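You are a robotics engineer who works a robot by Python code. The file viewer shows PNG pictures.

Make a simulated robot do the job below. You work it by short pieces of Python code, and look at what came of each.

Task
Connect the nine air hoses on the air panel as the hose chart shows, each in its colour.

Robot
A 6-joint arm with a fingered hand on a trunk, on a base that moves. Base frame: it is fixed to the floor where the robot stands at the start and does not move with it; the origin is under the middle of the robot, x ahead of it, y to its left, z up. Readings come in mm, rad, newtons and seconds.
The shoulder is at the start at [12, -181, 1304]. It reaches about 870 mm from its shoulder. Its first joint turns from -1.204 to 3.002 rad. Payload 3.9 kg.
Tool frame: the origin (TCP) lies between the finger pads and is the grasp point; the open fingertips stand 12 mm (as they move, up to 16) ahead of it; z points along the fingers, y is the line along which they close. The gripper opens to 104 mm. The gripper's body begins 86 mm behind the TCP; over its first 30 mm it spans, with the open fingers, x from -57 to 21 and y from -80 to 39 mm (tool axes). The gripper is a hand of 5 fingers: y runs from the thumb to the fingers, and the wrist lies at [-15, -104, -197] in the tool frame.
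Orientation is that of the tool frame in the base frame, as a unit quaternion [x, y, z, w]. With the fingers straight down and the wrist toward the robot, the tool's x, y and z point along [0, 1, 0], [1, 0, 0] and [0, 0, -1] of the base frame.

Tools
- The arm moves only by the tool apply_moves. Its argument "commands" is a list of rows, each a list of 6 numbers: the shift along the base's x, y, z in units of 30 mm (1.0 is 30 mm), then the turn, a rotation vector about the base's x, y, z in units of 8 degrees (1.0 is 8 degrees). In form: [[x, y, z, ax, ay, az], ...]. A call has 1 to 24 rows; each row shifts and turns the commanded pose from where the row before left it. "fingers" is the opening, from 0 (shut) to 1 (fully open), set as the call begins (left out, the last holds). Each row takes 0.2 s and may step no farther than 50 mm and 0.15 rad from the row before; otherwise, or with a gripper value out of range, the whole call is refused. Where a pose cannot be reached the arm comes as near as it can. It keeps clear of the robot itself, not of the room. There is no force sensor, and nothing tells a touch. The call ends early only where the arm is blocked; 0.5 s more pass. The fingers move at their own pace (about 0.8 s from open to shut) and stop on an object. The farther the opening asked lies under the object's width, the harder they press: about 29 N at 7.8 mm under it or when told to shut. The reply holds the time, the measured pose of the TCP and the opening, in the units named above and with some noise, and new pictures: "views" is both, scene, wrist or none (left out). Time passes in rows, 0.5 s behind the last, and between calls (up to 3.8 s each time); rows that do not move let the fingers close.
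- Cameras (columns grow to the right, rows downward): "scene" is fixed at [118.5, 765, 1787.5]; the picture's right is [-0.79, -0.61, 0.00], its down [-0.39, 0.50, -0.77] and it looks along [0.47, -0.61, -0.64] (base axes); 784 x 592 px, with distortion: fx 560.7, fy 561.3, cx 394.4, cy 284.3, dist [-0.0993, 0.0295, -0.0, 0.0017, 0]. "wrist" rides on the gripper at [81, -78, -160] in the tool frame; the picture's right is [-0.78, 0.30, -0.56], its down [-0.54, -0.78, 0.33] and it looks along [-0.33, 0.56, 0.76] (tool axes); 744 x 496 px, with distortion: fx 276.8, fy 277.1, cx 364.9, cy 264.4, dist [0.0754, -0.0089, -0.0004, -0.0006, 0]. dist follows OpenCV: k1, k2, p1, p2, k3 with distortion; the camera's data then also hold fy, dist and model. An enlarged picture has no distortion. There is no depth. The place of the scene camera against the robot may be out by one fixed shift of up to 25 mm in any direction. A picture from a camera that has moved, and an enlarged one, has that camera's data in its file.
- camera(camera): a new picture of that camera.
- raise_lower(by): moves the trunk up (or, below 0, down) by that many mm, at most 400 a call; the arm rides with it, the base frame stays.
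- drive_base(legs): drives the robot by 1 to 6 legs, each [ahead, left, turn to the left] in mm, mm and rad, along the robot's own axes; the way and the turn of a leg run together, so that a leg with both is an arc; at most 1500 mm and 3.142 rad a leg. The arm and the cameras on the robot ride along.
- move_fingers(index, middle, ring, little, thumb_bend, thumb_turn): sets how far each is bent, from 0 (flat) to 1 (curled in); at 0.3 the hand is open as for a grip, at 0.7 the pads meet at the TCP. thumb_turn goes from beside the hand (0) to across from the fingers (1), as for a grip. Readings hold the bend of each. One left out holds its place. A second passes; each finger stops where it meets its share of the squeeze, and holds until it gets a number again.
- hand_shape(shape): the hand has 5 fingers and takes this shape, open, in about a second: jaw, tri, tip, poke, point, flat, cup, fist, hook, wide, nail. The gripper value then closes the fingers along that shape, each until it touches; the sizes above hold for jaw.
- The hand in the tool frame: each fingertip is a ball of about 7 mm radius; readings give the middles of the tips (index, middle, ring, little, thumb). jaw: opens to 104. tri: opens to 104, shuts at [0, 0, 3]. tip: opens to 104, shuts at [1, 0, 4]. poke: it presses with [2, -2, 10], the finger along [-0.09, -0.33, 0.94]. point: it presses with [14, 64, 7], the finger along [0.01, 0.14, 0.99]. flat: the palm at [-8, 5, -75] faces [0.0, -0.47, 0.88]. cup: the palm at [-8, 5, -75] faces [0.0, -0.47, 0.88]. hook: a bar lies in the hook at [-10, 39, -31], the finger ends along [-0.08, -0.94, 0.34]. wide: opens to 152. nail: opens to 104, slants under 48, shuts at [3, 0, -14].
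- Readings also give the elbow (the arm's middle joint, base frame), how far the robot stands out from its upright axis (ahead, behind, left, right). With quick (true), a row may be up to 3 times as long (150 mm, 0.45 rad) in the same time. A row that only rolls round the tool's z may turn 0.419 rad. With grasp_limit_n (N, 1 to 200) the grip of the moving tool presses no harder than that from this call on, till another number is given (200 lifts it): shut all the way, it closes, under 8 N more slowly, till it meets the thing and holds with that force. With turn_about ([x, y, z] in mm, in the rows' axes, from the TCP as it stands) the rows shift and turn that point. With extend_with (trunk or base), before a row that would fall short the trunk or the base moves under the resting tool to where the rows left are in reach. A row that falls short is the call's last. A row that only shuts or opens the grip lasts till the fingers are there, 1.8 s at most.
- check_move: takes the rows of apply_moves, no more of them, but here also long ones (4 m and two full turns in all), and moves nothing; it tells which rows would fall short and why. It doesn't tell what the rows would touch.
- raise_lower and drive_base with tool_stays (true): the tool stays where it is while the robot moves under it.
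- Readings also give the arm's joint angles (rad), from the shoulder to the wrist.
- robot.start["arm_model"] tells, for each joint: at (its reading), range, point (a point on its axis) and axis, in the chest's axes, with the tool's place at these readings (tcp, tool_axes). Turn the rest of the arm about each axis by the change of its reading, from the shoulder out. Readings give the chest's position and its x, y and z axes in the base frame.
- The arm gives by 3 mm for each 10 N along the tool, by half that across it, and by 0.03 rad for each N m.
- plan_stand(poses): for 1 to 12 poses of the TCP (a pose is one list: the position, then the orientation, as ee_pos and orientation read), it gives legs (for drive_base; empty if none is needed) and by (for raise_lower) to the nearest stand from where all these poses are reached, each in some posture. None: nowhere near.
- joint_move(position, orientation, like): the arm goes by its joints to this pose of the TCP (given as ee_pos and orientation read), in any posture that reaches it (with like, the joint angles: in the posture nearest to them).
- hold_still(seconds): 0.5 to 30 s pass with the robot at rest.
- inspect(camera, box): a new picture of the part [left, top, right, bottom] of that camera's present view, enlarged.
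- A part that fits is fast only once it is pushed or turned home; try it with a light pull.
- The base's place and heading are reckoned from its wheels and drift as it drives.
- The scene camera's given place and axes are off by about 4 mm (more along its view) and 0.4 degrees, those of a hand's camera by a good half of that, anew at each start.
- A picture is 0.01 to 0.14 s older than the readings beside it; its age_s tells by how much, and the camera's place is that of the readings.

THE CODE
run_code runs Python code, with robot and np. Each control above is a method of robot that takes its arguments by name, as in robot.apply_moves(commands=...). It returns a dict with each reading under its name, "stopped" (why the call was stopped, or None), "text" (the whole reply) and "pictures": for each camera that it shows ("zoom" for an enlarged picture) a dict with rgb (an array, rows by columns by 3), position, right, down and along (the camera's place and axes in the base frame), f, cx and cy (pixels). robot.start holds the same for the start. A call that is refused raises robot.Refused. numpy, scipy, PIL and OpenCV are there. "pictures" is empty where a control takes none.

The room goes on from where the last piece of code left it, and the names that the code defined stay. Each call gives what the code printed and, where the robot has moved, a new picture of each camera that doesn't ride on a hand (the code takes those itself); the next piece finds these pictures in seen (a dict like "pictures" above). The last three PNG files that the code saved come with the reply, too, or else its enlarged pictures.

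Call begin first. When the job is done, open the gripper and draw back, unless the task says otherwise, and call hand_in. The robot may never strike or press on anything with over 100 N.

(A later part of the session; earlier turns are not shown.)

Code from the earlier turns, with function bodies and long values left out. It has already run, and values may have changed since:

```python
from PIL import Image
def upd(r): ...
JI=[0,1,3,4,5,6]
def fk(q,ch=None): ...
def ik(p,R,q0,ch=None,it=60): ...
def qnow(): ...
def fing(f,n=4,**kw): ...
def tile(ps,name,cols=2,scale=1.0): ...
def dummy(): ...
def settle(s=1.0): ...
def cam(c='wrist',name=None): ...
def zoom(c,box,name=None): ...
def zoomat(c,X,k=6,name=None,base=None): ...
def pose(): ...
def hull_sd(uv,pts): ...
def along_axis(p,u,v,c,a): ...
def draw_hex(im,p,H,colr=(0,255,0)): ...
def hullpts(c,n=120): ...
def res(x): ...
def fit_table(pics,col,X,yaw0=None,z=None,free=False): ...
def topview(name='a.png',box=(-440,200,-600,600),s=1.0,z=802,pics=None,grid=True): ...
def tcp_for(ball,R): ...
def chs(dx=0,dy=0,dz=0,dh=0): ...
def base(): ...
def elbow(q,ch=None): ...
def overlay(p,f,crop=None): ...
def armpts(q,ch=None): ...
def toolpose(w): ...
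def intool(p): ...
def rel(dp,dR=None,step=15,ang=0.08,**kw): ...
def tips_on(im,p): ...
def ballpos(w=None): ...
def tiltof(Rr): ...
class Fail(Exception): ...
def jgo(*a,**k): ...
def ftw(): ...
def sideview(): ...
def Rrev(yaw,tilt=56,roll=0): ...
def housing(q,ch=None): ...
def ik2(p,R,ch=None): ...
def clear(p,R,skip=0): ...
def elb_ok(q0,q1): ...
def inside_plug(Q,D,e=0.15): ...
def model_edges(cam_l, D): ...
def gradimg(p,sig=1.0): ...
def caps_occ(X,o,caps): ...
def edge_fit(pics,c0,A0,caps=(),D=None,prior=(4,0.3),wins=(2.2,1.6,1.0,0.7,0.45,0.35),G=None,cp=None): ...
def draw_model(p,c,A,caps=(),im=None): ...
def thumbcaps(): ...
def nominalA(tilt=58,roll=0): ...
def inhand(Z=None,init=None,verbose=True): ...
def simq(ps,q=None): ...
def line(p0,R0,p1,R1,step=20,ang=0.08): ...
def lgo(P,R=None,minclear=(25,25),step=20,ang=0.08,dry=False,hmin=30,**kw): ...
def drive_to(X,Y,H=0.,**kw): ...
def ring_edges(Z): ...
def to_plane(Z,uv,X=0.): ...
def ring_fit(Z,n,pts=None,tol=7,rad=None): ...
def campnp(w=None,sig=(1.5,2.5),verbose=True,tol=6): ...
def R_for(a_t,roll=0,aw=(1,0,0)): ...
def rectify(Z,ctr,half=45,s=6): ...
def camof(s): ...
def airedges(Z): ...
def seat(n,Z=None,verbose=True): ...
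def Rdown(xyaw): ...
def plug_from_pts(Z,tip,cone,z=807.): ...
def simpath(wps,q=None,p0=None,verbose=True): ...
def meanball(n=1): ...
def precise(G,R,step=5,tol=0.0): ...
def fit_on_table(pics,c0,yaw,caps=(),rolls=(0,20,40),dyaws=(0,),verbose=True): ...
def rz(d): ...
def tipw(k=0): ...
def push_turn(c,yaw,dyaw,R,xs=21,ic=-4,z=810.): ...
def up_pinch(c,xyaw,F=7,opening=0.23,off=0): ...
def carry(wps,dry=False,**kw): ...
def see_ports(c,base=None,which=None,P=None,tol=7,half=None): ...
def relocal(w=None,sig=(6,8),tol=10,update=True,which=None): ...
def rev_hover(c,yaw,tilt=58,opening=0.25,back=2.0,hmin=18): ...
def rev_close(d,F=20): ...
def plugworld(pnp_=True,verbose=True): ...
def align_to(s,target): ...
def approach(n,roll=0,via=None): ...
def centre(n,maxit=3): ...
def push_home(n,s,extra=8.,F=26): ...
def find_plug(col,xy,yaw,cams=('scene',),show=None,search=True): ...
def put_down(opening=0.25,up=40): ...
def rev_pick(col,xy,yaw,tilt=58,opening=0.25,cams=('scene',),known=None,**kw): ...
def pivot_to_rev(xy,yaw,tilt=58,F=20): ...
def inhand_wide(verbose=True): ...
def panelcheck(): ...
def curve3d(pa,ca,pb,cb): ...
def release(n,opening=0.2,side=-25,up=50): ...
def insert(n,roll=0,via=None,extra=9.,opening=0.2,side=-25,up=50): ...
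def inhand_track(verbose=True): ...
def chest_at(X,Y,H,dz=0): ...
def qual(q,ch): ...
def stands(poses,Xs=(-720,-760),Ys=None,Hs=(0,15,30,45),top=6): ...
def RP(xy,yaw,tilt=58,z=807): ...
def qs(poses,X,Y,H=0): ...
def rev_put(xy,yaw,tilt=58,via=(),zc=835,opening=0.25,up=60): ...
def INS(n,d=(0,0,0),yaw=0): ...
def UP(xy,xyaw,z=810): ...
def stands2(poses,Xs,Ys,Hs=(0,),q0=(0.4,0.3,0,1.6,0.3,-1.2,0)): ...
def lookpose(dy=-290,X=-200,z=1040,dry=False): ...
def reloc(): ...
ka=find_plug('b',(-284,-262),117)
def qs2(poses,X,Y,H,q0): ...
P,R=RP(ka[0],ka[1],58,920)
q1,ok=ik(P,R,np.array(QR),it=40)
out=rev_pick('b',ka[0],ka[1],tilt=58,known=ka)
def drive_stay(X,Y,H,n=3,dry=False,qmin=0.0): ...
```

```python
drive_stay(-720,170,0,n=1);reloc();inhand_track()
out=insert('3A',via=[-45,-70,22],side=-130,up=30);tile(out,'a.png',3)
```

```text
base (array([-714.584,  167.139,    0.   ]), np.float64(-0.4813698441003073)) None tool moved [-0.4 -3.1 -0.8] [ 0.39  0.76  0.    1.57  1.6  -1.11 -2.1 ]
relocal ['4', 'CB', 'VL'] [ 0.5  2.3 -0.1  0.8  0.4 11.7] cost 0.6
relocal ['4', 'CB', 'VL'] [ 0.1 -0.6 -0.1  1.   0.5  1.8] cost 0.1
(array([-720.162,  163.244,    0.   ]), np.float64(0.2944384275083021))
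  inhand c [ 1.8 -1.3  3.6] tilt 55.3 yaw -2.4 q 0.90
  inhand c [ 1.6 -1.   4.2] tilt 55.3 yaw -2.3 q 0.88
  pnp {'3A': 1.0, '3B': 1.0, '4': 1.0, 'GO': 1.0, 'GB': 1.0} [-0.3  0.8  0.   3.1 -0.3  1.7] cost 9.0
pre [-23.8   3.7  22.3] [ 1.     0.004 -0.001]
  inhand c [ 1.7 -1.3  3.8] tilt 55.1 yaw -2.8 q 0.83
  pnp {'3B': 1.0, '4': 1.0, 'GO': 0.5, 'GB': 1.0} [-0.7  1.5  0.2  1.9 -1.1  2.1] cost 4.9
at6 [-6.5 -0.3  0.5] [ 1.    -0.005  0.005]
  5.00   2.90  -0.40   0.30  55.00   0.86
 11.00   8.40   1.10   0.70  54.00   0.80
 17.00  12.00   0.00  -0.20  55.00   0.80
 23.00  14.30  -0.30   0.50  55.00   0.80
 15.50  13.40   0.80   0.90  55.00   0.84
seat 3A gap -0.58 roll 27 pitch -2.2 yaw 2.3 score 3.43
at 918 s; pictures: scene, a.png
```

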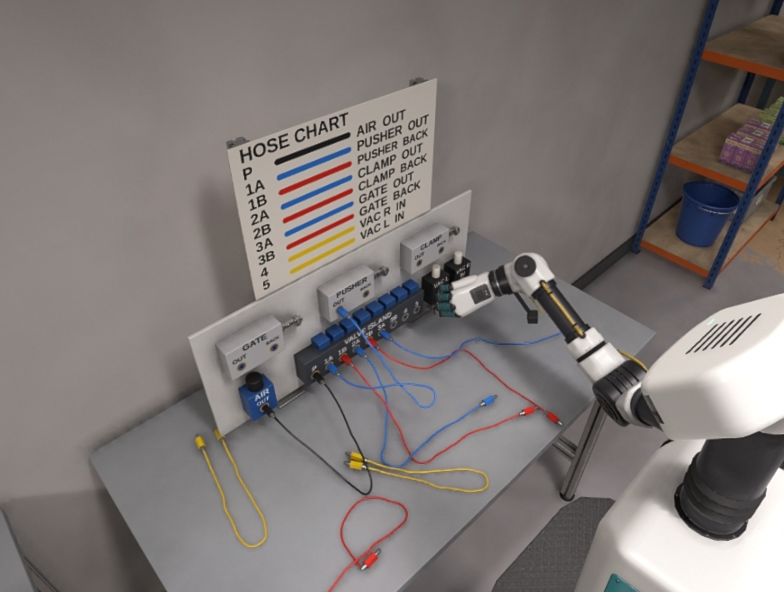

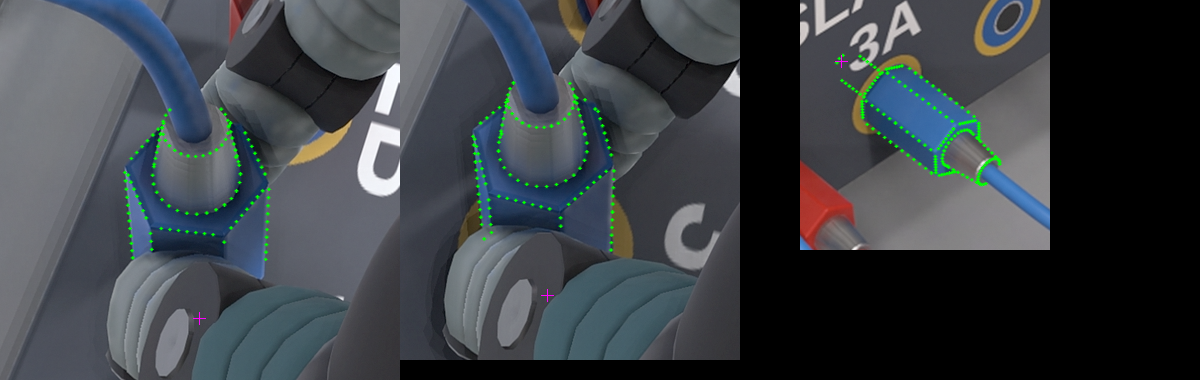

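```python
p,R=pose();lgo(p+[-70,0,110],R);lookpose(dy=-200)
topview('a.png',box=(-450,100,-600,200),s=1.5);
```

```text
at 924 s; pictures: scene, a.png
```

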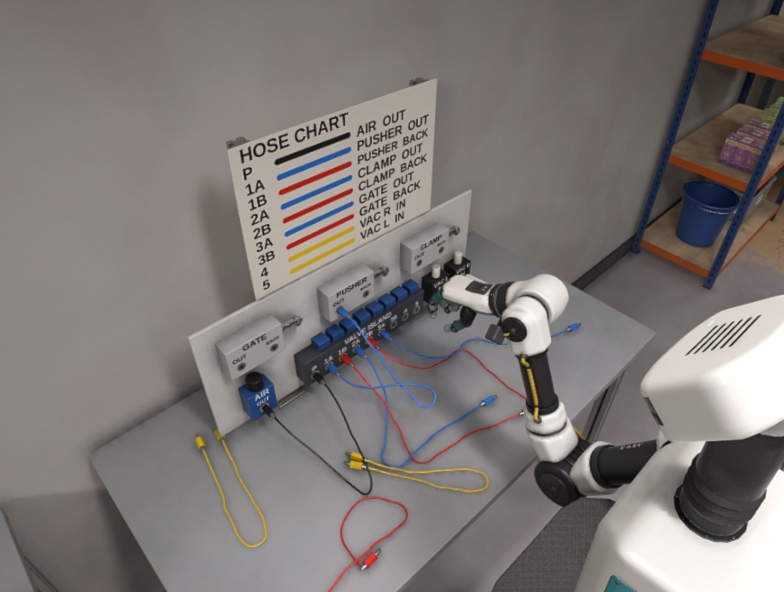

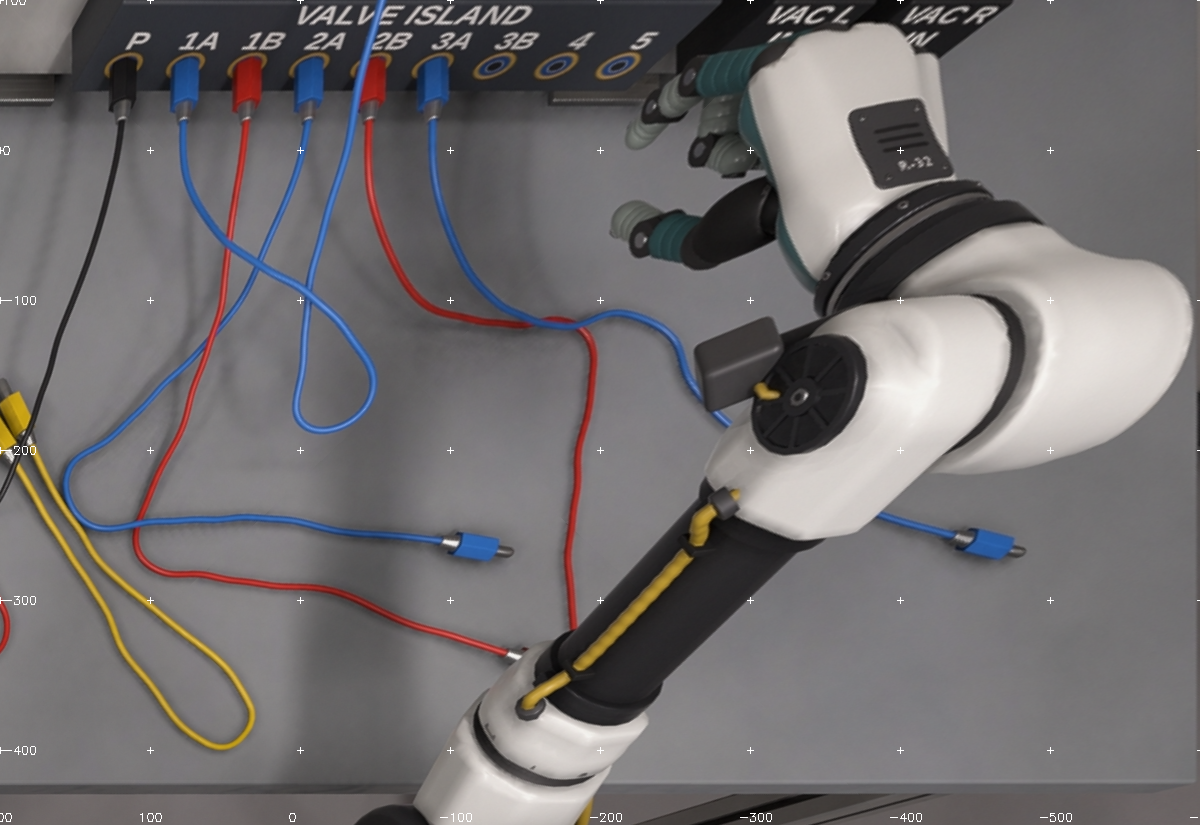

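```python
kb=find_plug('b',(-265,-450),-107);print(kb[:2])
QP=(0.0,0.2,0,1.9,-0.6,-0.95,-0.3)
o=stands2([RP(kb[0],kb[1],55,900),RP(kb[0],kb[1],55),RP((-230,-350),-60,55,900)],Xs=(-720,-760,-800),Ys=range(-300,250,40),Hs=(0,-15),q0=QP)
QI=(0.4,0.5,0,1.6,1.5,-1.1,-2.1)
o=stands2([INS('GO'),INS('GO',(14,0,0)),INS('GO',(-50,-20,40)),RP((-120,240),0,58,1140)],Xs=(-720,-760),Ys=range(350,750,40),Hs=(0,),q0=QI)
Image.fromarray(kb[2]).save('a.png')
```

```text
plug [-264.606 -450.664  806.94 ] yaw -104.4 pitch 0.6 score 150/185
(array([-264.673, -450.502,  807.094]), np.float64(-104.36005863615823))
(0.06, -720, 60, -15, [0.3, -0.02, 1.31, -0.89, -1.16, -1.14], [0.49, 0.02, 1.95, -0.05, -0.96, -0.09])
(0.06, -720, 100, -15, [0.31, 0.1, 1.25, -0.81, -1.14, -1.08], [0.52, 0.13, 1.9, 0.06, -0.92, -0.09])
(0.06, -720, 140, -15, [0.33, 0.18, 1.17, -0.74, -1.1, -1.05], [0.55, 0.27, 1.84, 0.17, -0.87, -0.09])
(0.06, -720, 180, -15, [0.36, 0.25, 1.06, -0.69, -1.04, -1.04], [0.6, 0.38, 1.77, 0.28, -0.8, -0.08])

(0.46, -760, 550, 0, [0.86, 0.28, 1.23, 0.97, -1.49, -1.9], [1.0, 0.62, 1.68, 1.26, -1.3, -1.55])
(0.45, -760, 590, 0, [0.88, 0.35, 1.14, 1.06, -1.48, -1.97], [1.03, 0.7, 1.58, 1.35, -1.31, -1.63])
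(0.41, -720, 510, 0, [0.74, 0.23, 1.53, 0.9, -1.47, -1.75], [0.84, 0.64, 1.93, 1.26, -1.35, -1.38])
(0.39, -760, 630, 0, [0.91, 0.42, 1.01, 1.13, -1.49, -2.07], [1.09, 0.76, 1.46, 1.42, -1.32, -1.73])
at 924 s; pictures: a.png
```

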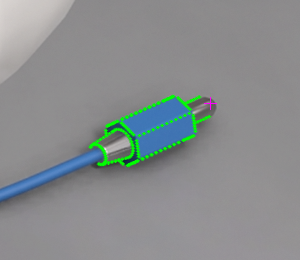

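```python
for st in ((-720,20,0),(-720,-40,0),(-760,0,0),(-720,-100,0)):
    qs2([RP(kb[0],kb[1],55,900),RP(kb[0],kb[1],55),RP((-230,-350),-60,55,900),RP((-180,-250),-20,55,1000),RP((-150,-200),0,55,1100)],*st,QP)
```

```text
(-720, 20, 0)
   (True, 0.46, [0.27, 0.28, 1.78, -0.66, -1.41, -0.16], [119.0, 254.0], [-599.0, -246.0, 888.0])
   (True, 0.04, [0.19, 0.24, 1.57, -0.76, -1.19, 0.05], [22.0, 272.0], [-626.0, -233.0, 877.0])
   (True, 0.26, [0.05, 0.29, 2.14, -0.14, -1.1, -0.71], [144.0, 346.0], [-668.0, -250.0, 876.0])
   (True, 0.14, [0.3, 0.55, 2.26, 0.71, -1.26, -1.1], [276.0, 302.0], [-601.0, -328.0, 925.0])
   (True, 0.29, [0.7, 0.54, 2.11, 1.13, -1.52, -1.27], [379.0, 242.0], [-502.0, -324.0, 981.0])
(-720, -40, 0)
   (True, 0.25, [0.29, 0.07, 1.8, -0.85, -1.4, -0.23], [120.0, 249.0], [-592.0, -239.0, 877.0])
   (True, 0.04, [0.19, 0.07, 1.6, -0.92, -1.21, 0.02], [22.0, 270.0], [-624.0, -238.0, 869.0])
   (True, 0.14, [0.1, -0.04, 2.15, -0.32, -1.12, -0.92], [160.0, 335.0], [-652.0, -203.0, 863.0])
   (True, 0.11, [0.38, 0.14, 2.29, 0.46, -1.51, -1.28], [278.0, 305.0], [-564.0, -263.0, 890.0])
   (True, 0.23, [0.74, 0.22, 2.16, 0.87, -1.72, -1.3], [378.0, 242.0], [-470.0, -289.0, 959.0])
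(-760, 0, 0)
   (True, 0.36, [0.39, 0.18, 1.63, -0.75, -1.36, -0.18], [119.0, 253.0], [-601.0, -235.0, 894.0])
   (True, 0.04, [0.31, 0.16, 1.42, -0.84, -1.17, 0.05], [22.0, 273.0], [-626.0, -228.0, 883.0])
   (True, 0.33, [0.19, 0.15, 2.01, -0.2, -1.1, -0.81], [152.0, 340.0], [-663.0, -224.0, 872.0])
   (True, 0.27, [0.44, 0.32, 2.13, 0.6, -1.37, -1.25], [279.0, 304.0], [-590.0, -280.0, 912.0])
   (True, 0.34, [0.8, 0.34, 1.97, 0.98, -1.61, -1.38], [375.0, 243.0], [-503.0, -286.0, 981.0])
(-720, -100, 0)
   (True, 0.04, [0.29, -0.14, 1.8, -1.05, -1.36, -0.25], [121.0, 248.0], [-591.0, -231.0, 880.0])
   (True, 0.04, [0.19, -0.1, 1.59, -1.09, -1.21, 0.02], [22.0, 270.0], [-624.0, -242.0, 870.0])
   (True, -0.17, [0.11, -0.35, 2.13, -0.5, -1.04, -1.09], [175.0, 327.0], [-649.0, -161.0, 884.0])
   (True, -0.06, [0.42, -0.24, 2.27, 0.17, -1.6, -1.51], [271.0, 308.0], [-553.0, -197.0, 902.0])
   (True, 0.08, [0.77, -0.1, 2.15, 0.58, -1.85, -1.42], [374.0, 243.0], [-458.0, -242.0, 960.0])
at 924 s; pictures: none, as the robot has not moved
```

```python
drive_to(-740,30,0);reloc()
P,R=RP(kb[0],kb[1],55,920);q1,ok=ik(P,R,np.array(QP),it=40);jgo(P,R,q1)
out=rev_pick('b',kb[0],kb[1],tilt=55,known=kb);tile(out,'a.png',3)
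```

```text
base (array([-744.882,   35.062,    0.   ]), np.float64(0.2944384275083021)) None
relocal ['3B', '4', '5', 'PB', 'CO', 'VL'] [-0.8 -1.1 -0.4  0.8 -0.2  3. ] cost 1.0
relocal ['3B', '4', '5', 'PB', 'CO', 'VL'] [ 0.1  0.  -0.3  0.8 -0.  -0.1] cost 0.5
(array([-745.92 ,   32.973,    0.   ]), np.float64(0.4596734632594572))
plug [-264.158 -450.659  807.19 ] yaw -104.0 pitch -0.2 score 127/156
 wrist offset [0.486 0.039 0.143]
ball z 808.2 widths 12.5 9.3
inhand c [-0.868 -1.36   6.636] tilt 54.4 yaw -1.7 tip [-16.006  -2.148  27.76 ] score 98/111
  inhand c [-0.8 -1.4  6.6] tilt 54.4 yaw -1.7 q 0.88
at 937 s; pictures: scene, a.png
```

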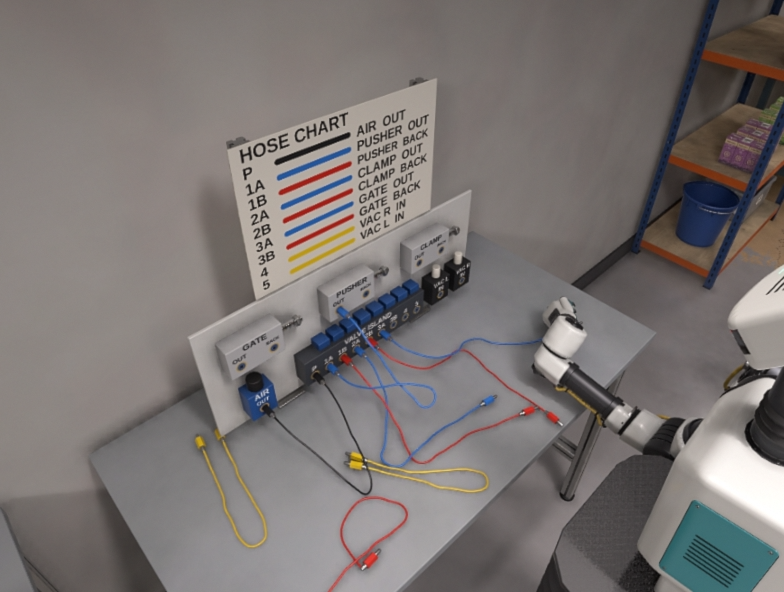

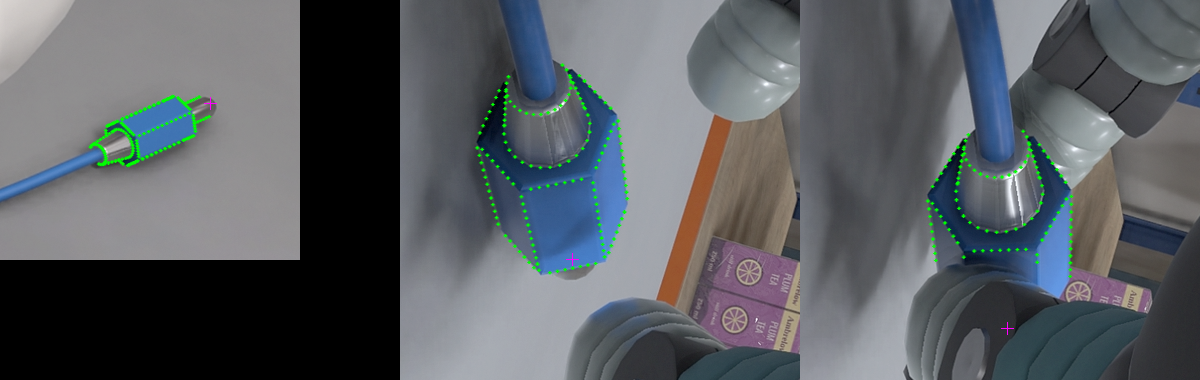

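```python
rel([0,0,30],step=10)
carry([RP((-240,-400),-85,55,880),RP((-230,-350),-60,55,930),RP((-180,-280),-20,55,1020),RP((-150,-240),0,55,1140)]);inhand_track()
b,h=base();drive_to(b[0],b[1]+250,h);print(pose()[0]);inhand_track()
w=cam('wrist','w.png')
```

```text
inhand c [-0.8 -1.4  6.6] tilt 50.1 yaw -2.8 q 0.88
base (array([-745.459,  281.884,    0.   ]), np.float64(0.1731945656940453)) None
[-152.047   12.412 1141.1  ]
  inhand c [-1.3 -1.6  6.1] tilt 49.6 yaw -2.5 q 0.92
at 948 s; pictures: scene, w.png
```

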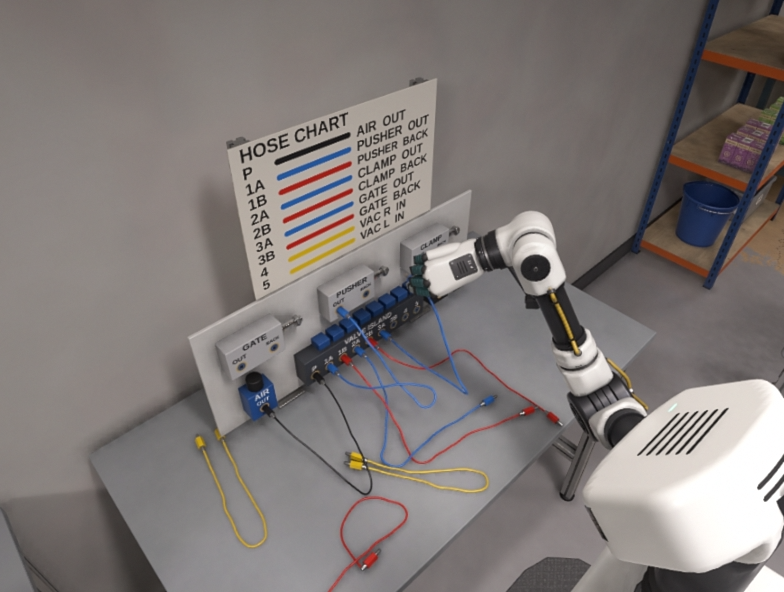

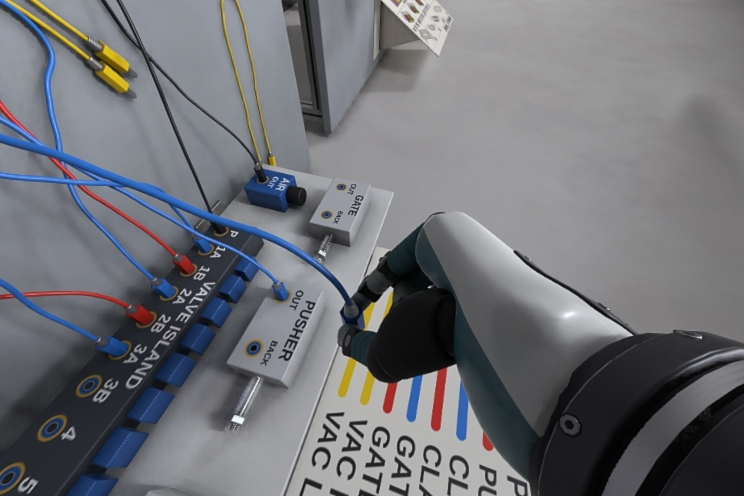

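```python
fing(0,1,grasp_limit_n=24)
b,h=base();drive_to(b[0],b[1]+140,h)
p,R=pose();lgo(p+[30,0,-25],R)
b,h=base();drive_to(b[0],b[1]+110,h)
p,R=pose();lgo(p+[20,20,-45],R);print(pose()[0],base());inhand_track()
settle(0.3);w=cam('wrist','w.png');relocal(w,sig=(10,12),tol=14)
```

```text
base (array([-742.33 ,  423.311,    0.   ]), np.float64(0.28778612472021003)) None
base (array([-744.419,  537.735,    0.   ]), np.float64(0.0013072271547981786)) None
[-102.961  281.016 1069.7  ] (array([-744.4  ,  537.637,    0.   ]), np.float64(0.0013072271547981786))
  inhand c [-0.8 -1.4  6.8] tilt 49.4 yaw -1.9 q 0.91
Traceback (most recent call last):
  File "code165", line 7, in <module>
    settle(0.3);w=cam('wrist','w.png');relocal(w,sig=(10,12),tol=14)
    ~~~~~~^^^^^
  File "code17", line 25, in settle
    def settle(s=1.0): return upd(robot.hold_still(seconds=s))
                                  ~~~~~~~~~~~~~~~~^^^^^^^^^^^
Refused: 0.3 is not a number from 0.5 to 30
at 957 s; pictures: scene, 1785_zoom.png
```

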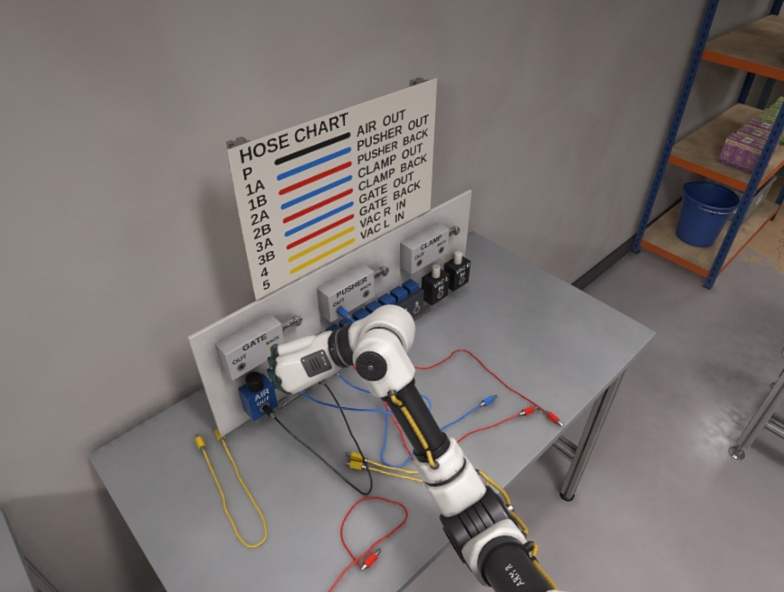

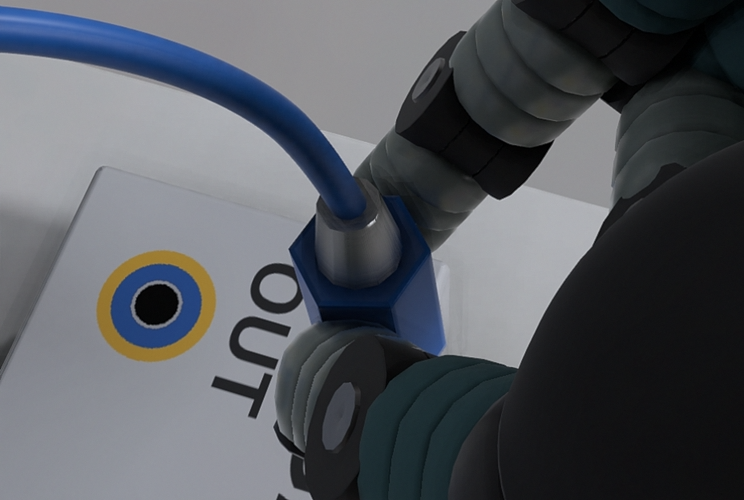

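```python
w=cam('wrist','w.png');relocal(w,sig=(10,12),tol=14);relocal();print(base())
```

```text
relocal ['GO', 'GB'] [-0.4 -1.2  0.8 -0.3 -0.6  3.8] cost 0.2
relocal ['GO', 'GB'] [ 0.3 -0.1  0.7  0.  -0.5  0.5] cost 0.1
(array([-745.885,  534.277,    0.   ]), np.float64(0.2486448232593708))
at 957 s; pictures: w.png
```

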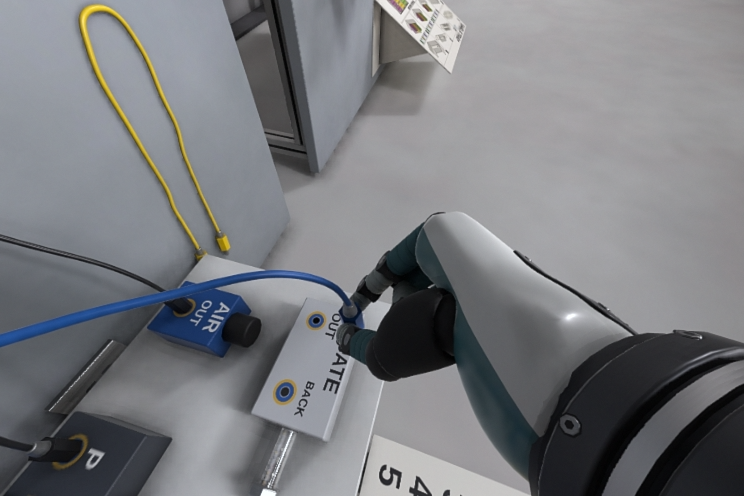

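```python
out=insert('GO');tile(out,'a.png',3)
```

```text
inhand c [-0.7 -1.4  6.8] tilt 49.5 yaw -1.6 q 0.90
  pnp {'GO': 0.9, 'GB': 1.0} [ 0.8  0.6 -0.2  0.9 -0.2 -0.3] cost 0.4
pre [-22.3   1.9  25.1] [1.    0.009 0.002]
  inhand c [-0.9 -1.2  7.3] tilt 49.7 yaw -1.9 q 0.87
  pnp {'GB': 1.0} [ 0.3 -0.1  0.4 -0.  -0.2 -0.1] cost 0.1
at6 [-7.2 -0.6 -1.1] [ 1.    -0.004 -0.005]
  inhand c [-0.9 -1.1  7.3] tilt 49.9 yaw -1.7 q 0.85
  pnp {'GB': 1.0} [-0.1 -1.6  0.1 -0.2 -0.1 -0.9] cost 0.6
at6b [-6.3  0.6 -0.2] [ 1.    -0.001 -0.006]
  5.00   2.80  -1.60  -0.30  50.00   0.83
 11.00   7.10  -2.30   0.20  50.00   0.79
 17.00   8.40  -1.00  -0.50  50.00   0.78
 23.00  14.00  -2.20   0.00  49.00   0.81
 15.50  13.60  -1.50  -0.20  49.00   0.81
seat GO gap -0.93 roll 26 pitch -2.8 yaw 0.6 score 3.77
at 974 s; pictures: scene, a.png
```

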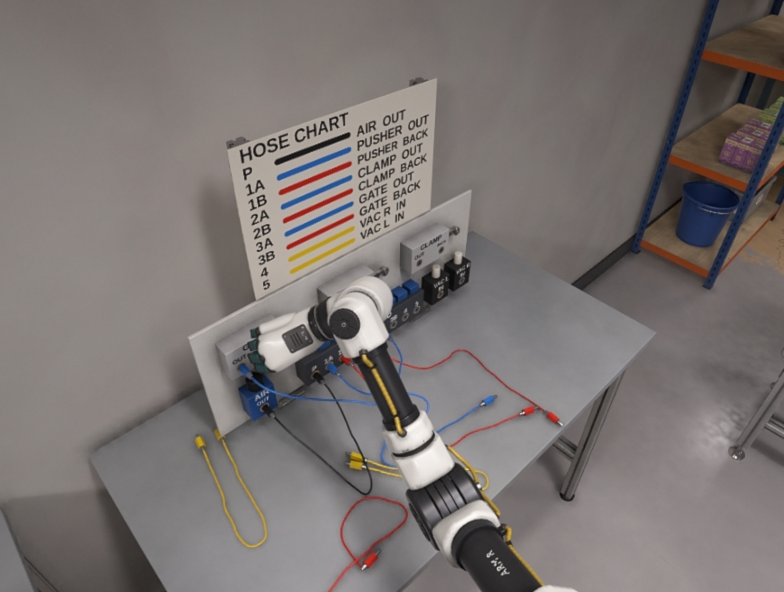

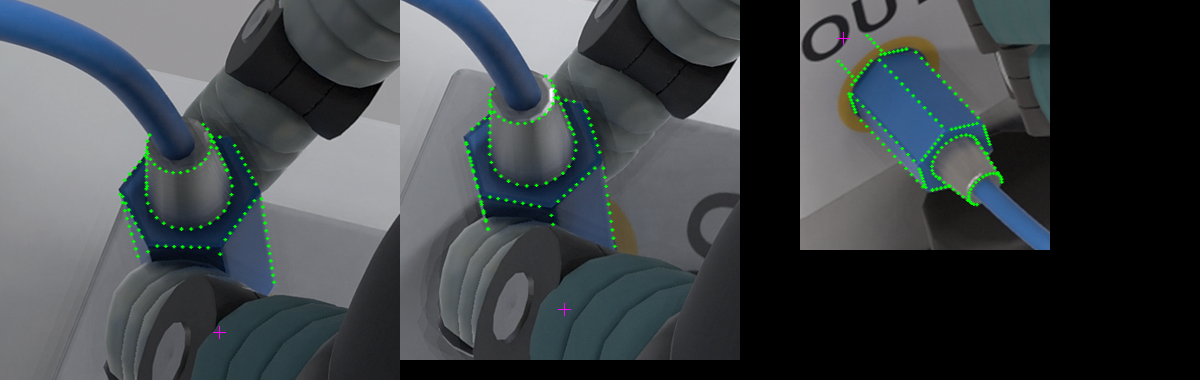

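```python
p,R=pose();lgo(p+[-60,0,50],R);lookpose(z=1100,X=-220)
drive_to(-780,60,0);settle(0.5)
Z=zoom('scene',[200,270,520,510],'b.png');topview('a.png');w=cam('wrist','w.png')
```

```text
base (array([-782.919,   52.873,    0.   ]), np.float64(0.4778279413117003)) None
at 983 s; pictures: scene, b.png, a.png, w.png
```

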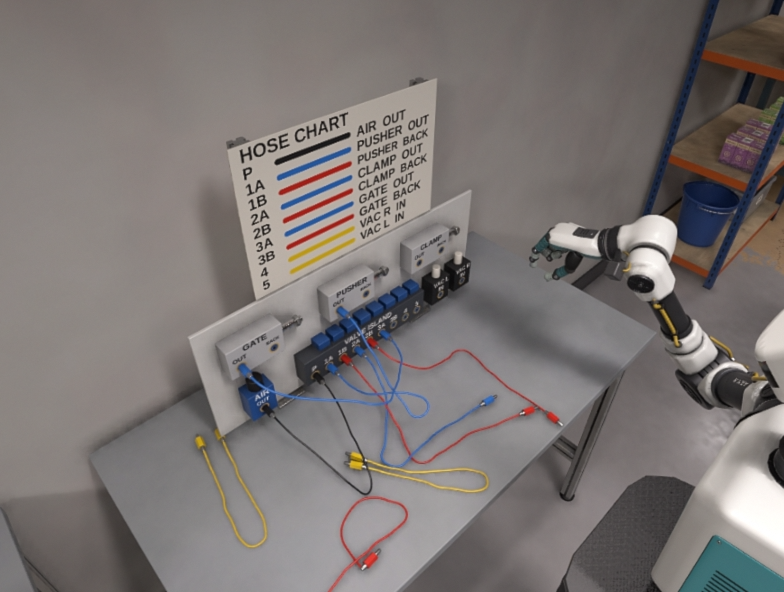

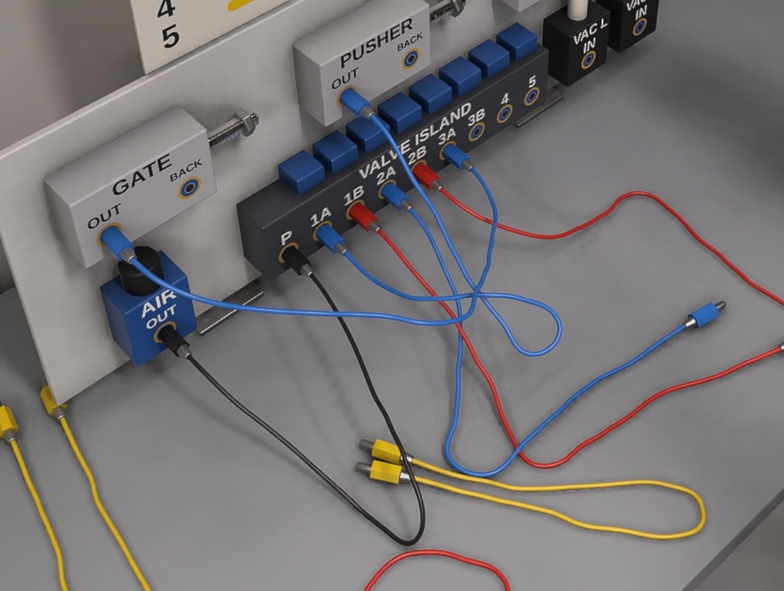

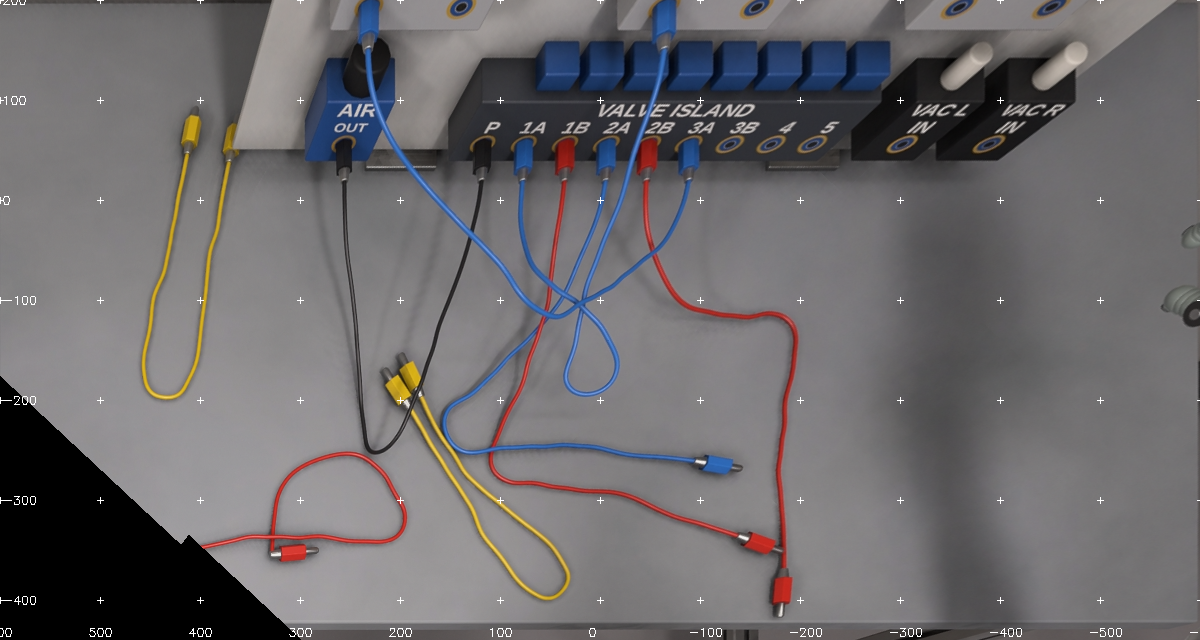

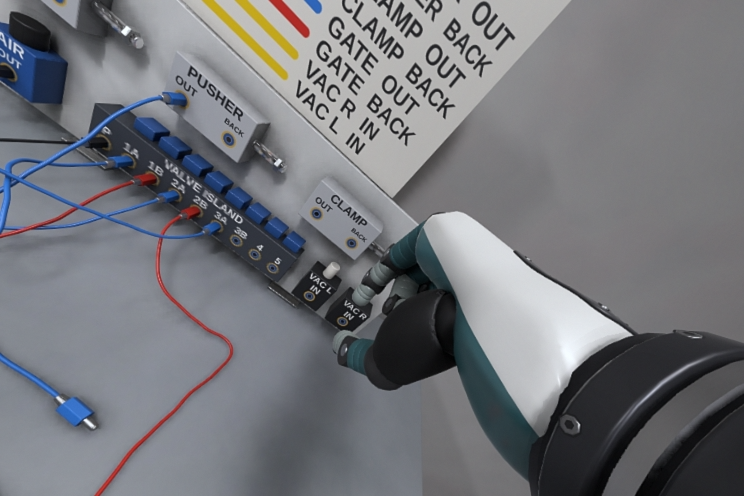

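```python
Z1=zoomat('scene',[-250,105,803],12);Z2=zoomat('scene',[-130,70,835],10);Z3=zoomat('scene',[-350,-175,805],10)
tile([Z1['rgb'],Z2['rgb'],Z3['rgb']],'a.png',3,0.7)
```

```text
at 983 s; pictures: a.png
```

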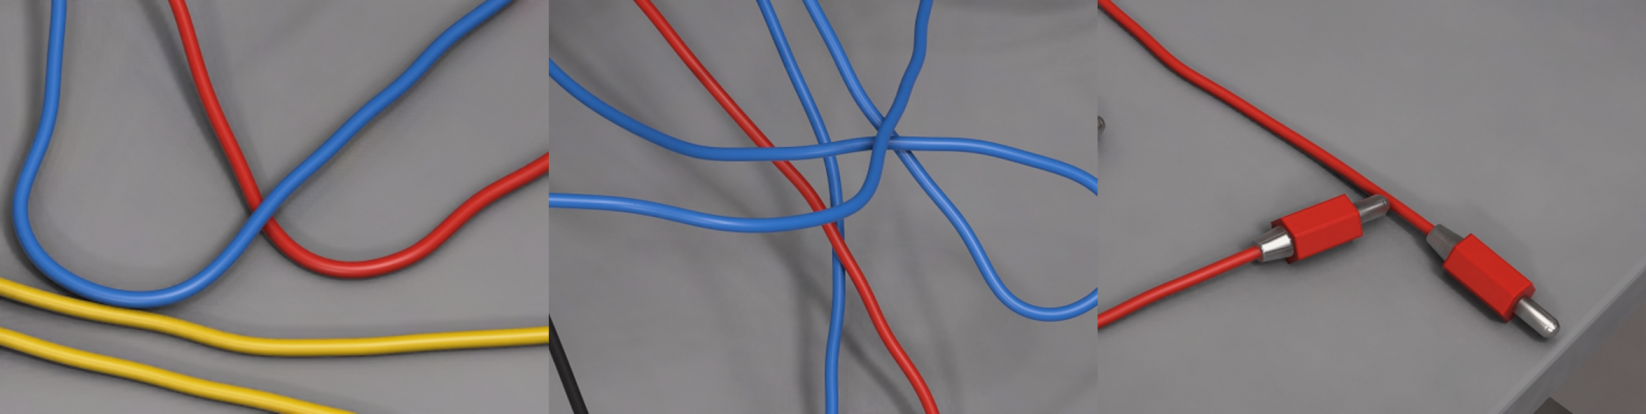

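```python
k2=find_plug('b',(-266,-111),-100);k1=find_plug('r',(-344,-153),-110);print(k2[:2],k1[:2])
PS=[RP(k2[0],k2[1],55),RP((-385,-30),-100,55,840),RP((-385,-30),-100,55),RP(k1[0],k1[1],55),RP(k1[0],k1[1],55,900)]
o=stands2(PS,Xs=(-760,-800,-840,-880),Ys=range(200,600,40),Hs=(0,),q0=QP)
for st in ((-800,360,0),(-820,400,0),(-780,440,0)): qs2(PS,*st,QP)
dummy()
```

```text
plug [-266.506 -111.691  806.918] yaw -100.2 pitch 0.5 score 156/189
plug [-344.361 -153.804  806.818] yaw -109.8 pitch 0.3 score 148/181
(array([-266.577, -111.576,  807.081]), np.float64(-100.20397388444891)) (array([-344.442, -153.635,  807.044]), np.float64(-109.77060031394184))
(0.03, -760, 360, 0, [-0.09, -0.01, 1.48, -0.95, -1.5, -0.16], [0.26, 0.42, 2.0, -0.57, -1.11, 0.13])
(0.03, -760, 400, 0, [-0.1, 0.16, 1.44, -0.82, -1.46, -0.1], [0.27, 0.56, 2.0, -0.45, -1.08, 0.17])
(0.03, -760, 440, 0, [-0.12, 0.31, 1.38, -0.7, -1.4, -0.0], [0.28, 0.68, 1.98, -0.34, -1.03, 0.2])
(0.03, -760, 480, 0, [-0.14, 0.46, 1.3, -0.58, -1.32, 0.05], [0.3, 0.78, 1.94, -0.25, -0.96, 0.23])

(-800, 360, 0)
   (True, 0.04, [0.39, 0.19, 1.31, -0.8, -1.06, 0.02], [22.0, 288.0], [-640.0, 116.0, 893.0])
   (True, 0.17, [0.06, -0.01, 1.88, -0.92, -1.23, -0.16], [59.0, 392.0], [-745.0, 181.0, 861.0])
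   (True, 0.05, [0.03, -0.0, 1.79, -0.95, -1.17, -0.06], [23.0, 401.0], [-755.0, 179.0, 860.0])
   (True, 0.03, [0.24, 0.3, 1.47, -0.73, -1.23, 0.12], [21.0, 336.0], [-689.0, 79.0, 886.0])
   (True, 0.51, [0.32, 0.36, 1.69, -0.62, -1.44, -0.09], [117.0, 318.0], [-667.0, 62.0, 899.0])
(-820, 400, 0)
   (True, 0.04, [0.47, 0.26, 1.16, -0.75, -0.99, 0.04], [22.0, 290.0], [-639.0, 133.0, 910.0])
   (True, 0.31, [0.11, 0.13, 1.81, -0.79, -1.25, -0.12], [58.0, 396.0], [-748.0, 175.0, 866.0])
   (True, 0.05, [0.08, 0.13, 1.72, -0.83, -1.17, -0.03], [23.0, 403.0], [-757.0, 176.0, 864.0])
   (True, 0.03, [0.32, 0.37, 1.33, -0.67, -1.15, 0.13], [21.0, 338.0], [-687.0, 97.0, 901.0])
   (True, 0.59, [0.38, 0.43, 1.56, -0.55, -1.36, -0.06], [117.0, 320.0], [-672.0, 78.0, 916.0])
(-780, 440, 0)
   (True, 0.04, [0.35, 0.37, 1.29, -0.62, -1.0, 0.03], [22.0, 289.0], [-638.0, 137.0, 905.0])
   (True, 0.38, [-0.03, 0.32, 1.92, -0.65, -1.28, -0.03], [56.0, 403.0], [-754.0, 155.0, 876.0])
   (True, 0.04, [-0.05, 0.29, 1.83, -0.7, -1.19, 0.04], [22.0, 409.0], [-761.0, 163.0, 874.0])
   (True, 0.03, [0.19, 0.51, 1.43, -0.54, -1.15, 0.18], [21.0, 342.0], [-689.0, 96.0, 909.0])
   (True, 0.53, [0.23, 0.62, 1.66, -0.38, -1.37, 0.03], [115.0, 328.0], [-681.0, 65.0, 932.0])
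at 983 s; pictures: none, as the robot has not moved
```

```python
drive_to(-800,380,0);lookpose(z=1070,X=-200,dy=-400);reloc()
P,R=RP((-330,-140),k2[1],55,930);q1,ok=ik(P,R,np.array(QP),it=40);jgo(P,R,q1)
lgo(*RP((-310,-115),k2[1],55,850))
out=rev_pick('b',k2[0],k2[1],tilt=55,known=k2);tile(out,'b.png',3)
Z=rev_put((-385,-30),-100,55,via=[((-330,-90),-100)],up=70)
topview('a.png');
```

```text
base (array([-800.159,  383.918,    0.   ]), np.float64(0.07675748472012367)) None
relocal ['3B', '4', '5', 'GB', 'PB'] [ 5.   1.2  0.8  1.7 -0.6  4.8] cost 0.8
relocal ['3B', '4', 'GB', 'PB'] [ 0.1 -0.2  0.9  1.9 -0.4  0.5] cost 0.7
(array([-796.952,  382.683,    0.   ]), np.float64(0.38151190040268346))
plug [-267.067 -112.139  807.139] yaw -99.5 pitch -0.0 score 121/156
 wrist offset [-0.577 -0.167  0.156]
ball z 807.9 widths 14.0 11.4
inhand c [-0.79  -0.156  6.718] tilt 54.9 yaw 1.1 tip [-15.72    0.358  27.998] score 98/111
  inhand c [-0.7 -0.2  6.6] tilt 55.1 yaw 1.3 q 0.89
at 1008 s; pictures: scene, b.png, a.png
```

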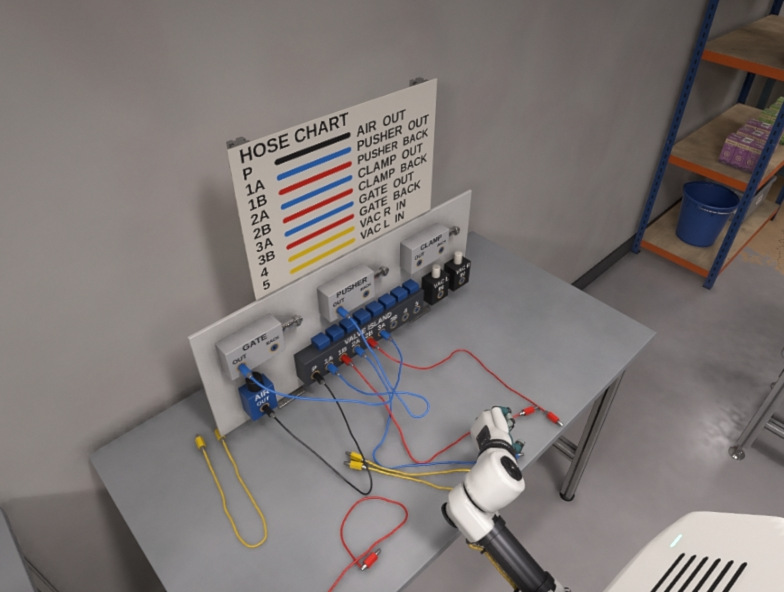

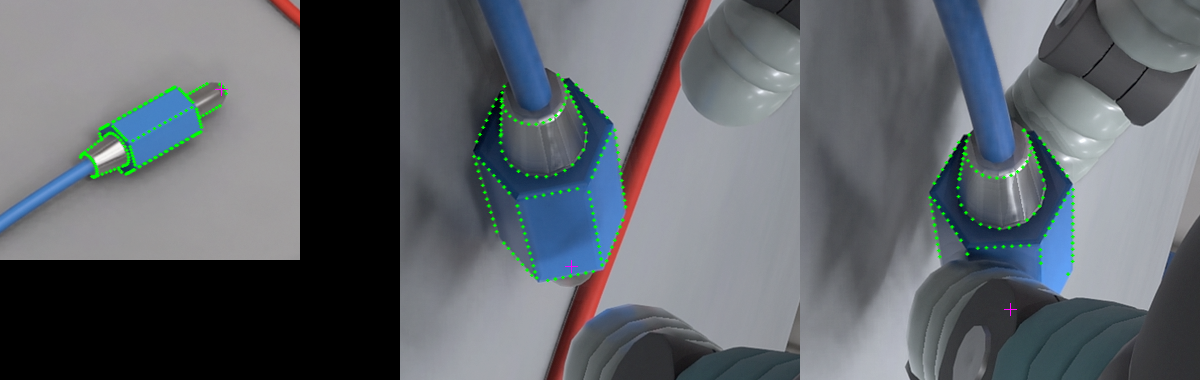

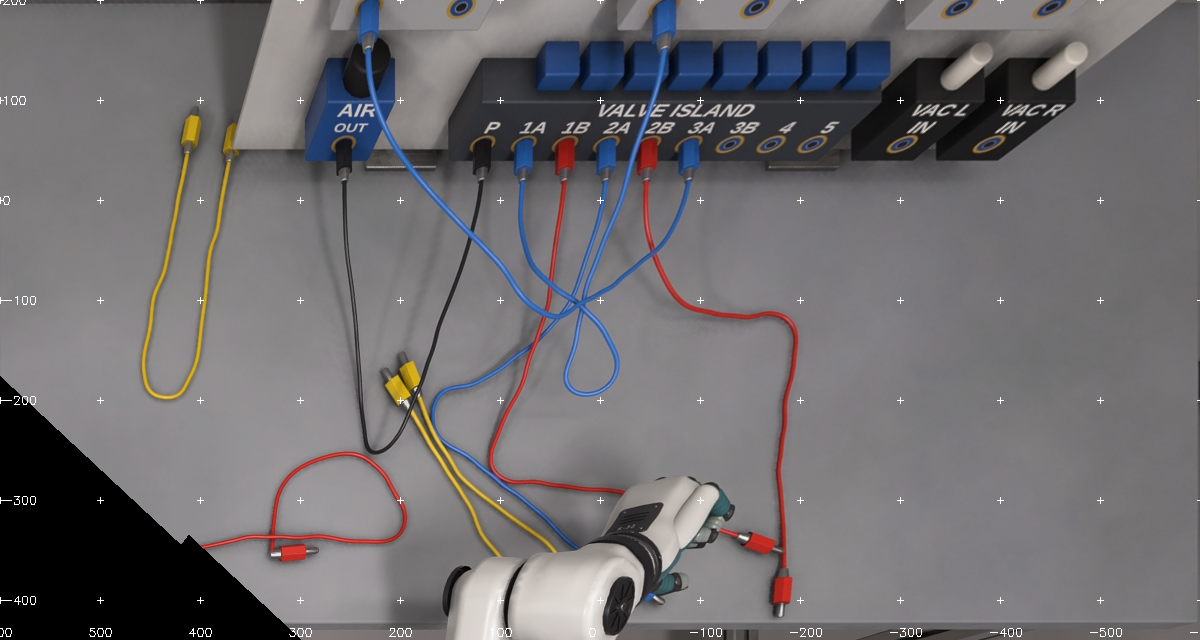

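```python
k1=find_plug('r',k1[0],k1[1],search=False);print(k1[:2])
lgo(*RP(k1[0],k1[1],55,880))
out=rev_pick('r',k1[0],k1[1],tilt=55,known=k1);tile(out,'a.png',3)
W1=[RP((-330,-140),-95,55,870),RP((-280,-120),-60,55,950),RP((-200,-60),-20,55,1040),RP((-130,-10),0,55,1065)]
simpath(W1);simpath(W1+[INS('PB'),INS('PB',(14,0,0))]);
```

```text
plug [-344.408 -153.726  806.971] yaw -109.8 pitch 0.3 score 161/189
(array([-344.433, -153.672,  807.043]), np.float64(-109.79748773311843))
plug [-344.209 -153.858  807.077] yaw -109.5 pitch -0.2 score 127/156
 wrist offset [ 0.215 -0.006  0.077]
ball z 807.3 widths 14.0 10.2
inhand c [-0.1   -1.73   5.926] tilt 54.3 yaw -0.7 tip [-15.282  -2.066  27.03 ] score 99/112
  inhand c [-0.1 -1.7  5.9] tilt 54.2 yaw -0.8 q 0.89
ok True jump 0.16 clear [ 24.288 124.512] housing [ 32.304 228.71 ] elbow 2000 
 qmin [-0.01  0.37  1.35 -0.66 -1.46 -1.82] qmax [ 0.95  1.14  2.    1.35 -0.74  0.11]
ok False jump 0.41 clear [24.288  8.318] housing [ 32.304 134.412] elbow 1072 
 qmin [-0.01  0.37  0.03 -0.66 -1.46 -2.62] qmax [ 1.67  1.14  2.    1.35 -0.74  0.11]
at 1018 s; pictures: scene, a.png
```

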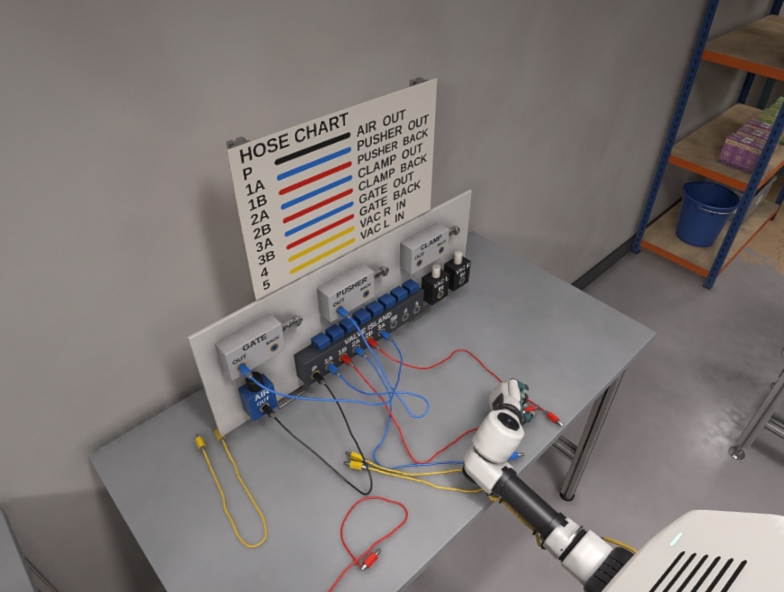

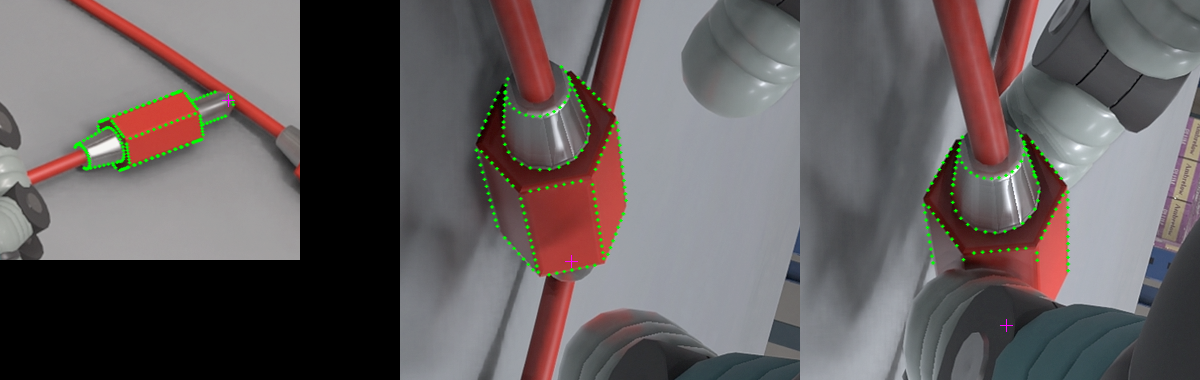

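```python
rel([0,0,25],step=10)
carry(W1[:2]+[RP((-210,-70),-20,55,1030)]);inhand_track()
drive_stay(-740,250,0,n=1)
lgo(*RP((-120,-10),0,55,1065));reloc();inhand_track()
w=cam('wrist','w.png')
```

```text
inhand c [ 0.  -2.   5.4] tilt 51.1 yaw -2.4 q 0.90
base (array([-737.779,  247.732,    0.   ]), np.float64(0.5533992389419305)) None tool moved [-2.  -1.1  2.7] [ 0.17  1.02  0.    2.3   0.9  -0.94 -0.86]
relocal ['3B', '4', '5', 'GB', 'PB'] [2.5 2.9 0.6 2.8 0.8 0.6] cost 1.3
relocal ['3B', '4', '5', 'GB', 'PB'] [ 0.1 -0.1  0.8  2.8  1.5  0.2] cost 2.3
(array([-735.465,  250.303,    0.   ]), np.float64(0.599388101071183))
  inhand c [ 0.1 -1.6  6.3] tilt 47.8 yaw -2.8 q 0.89
at 1031 s; pictures: scene, w.png
```

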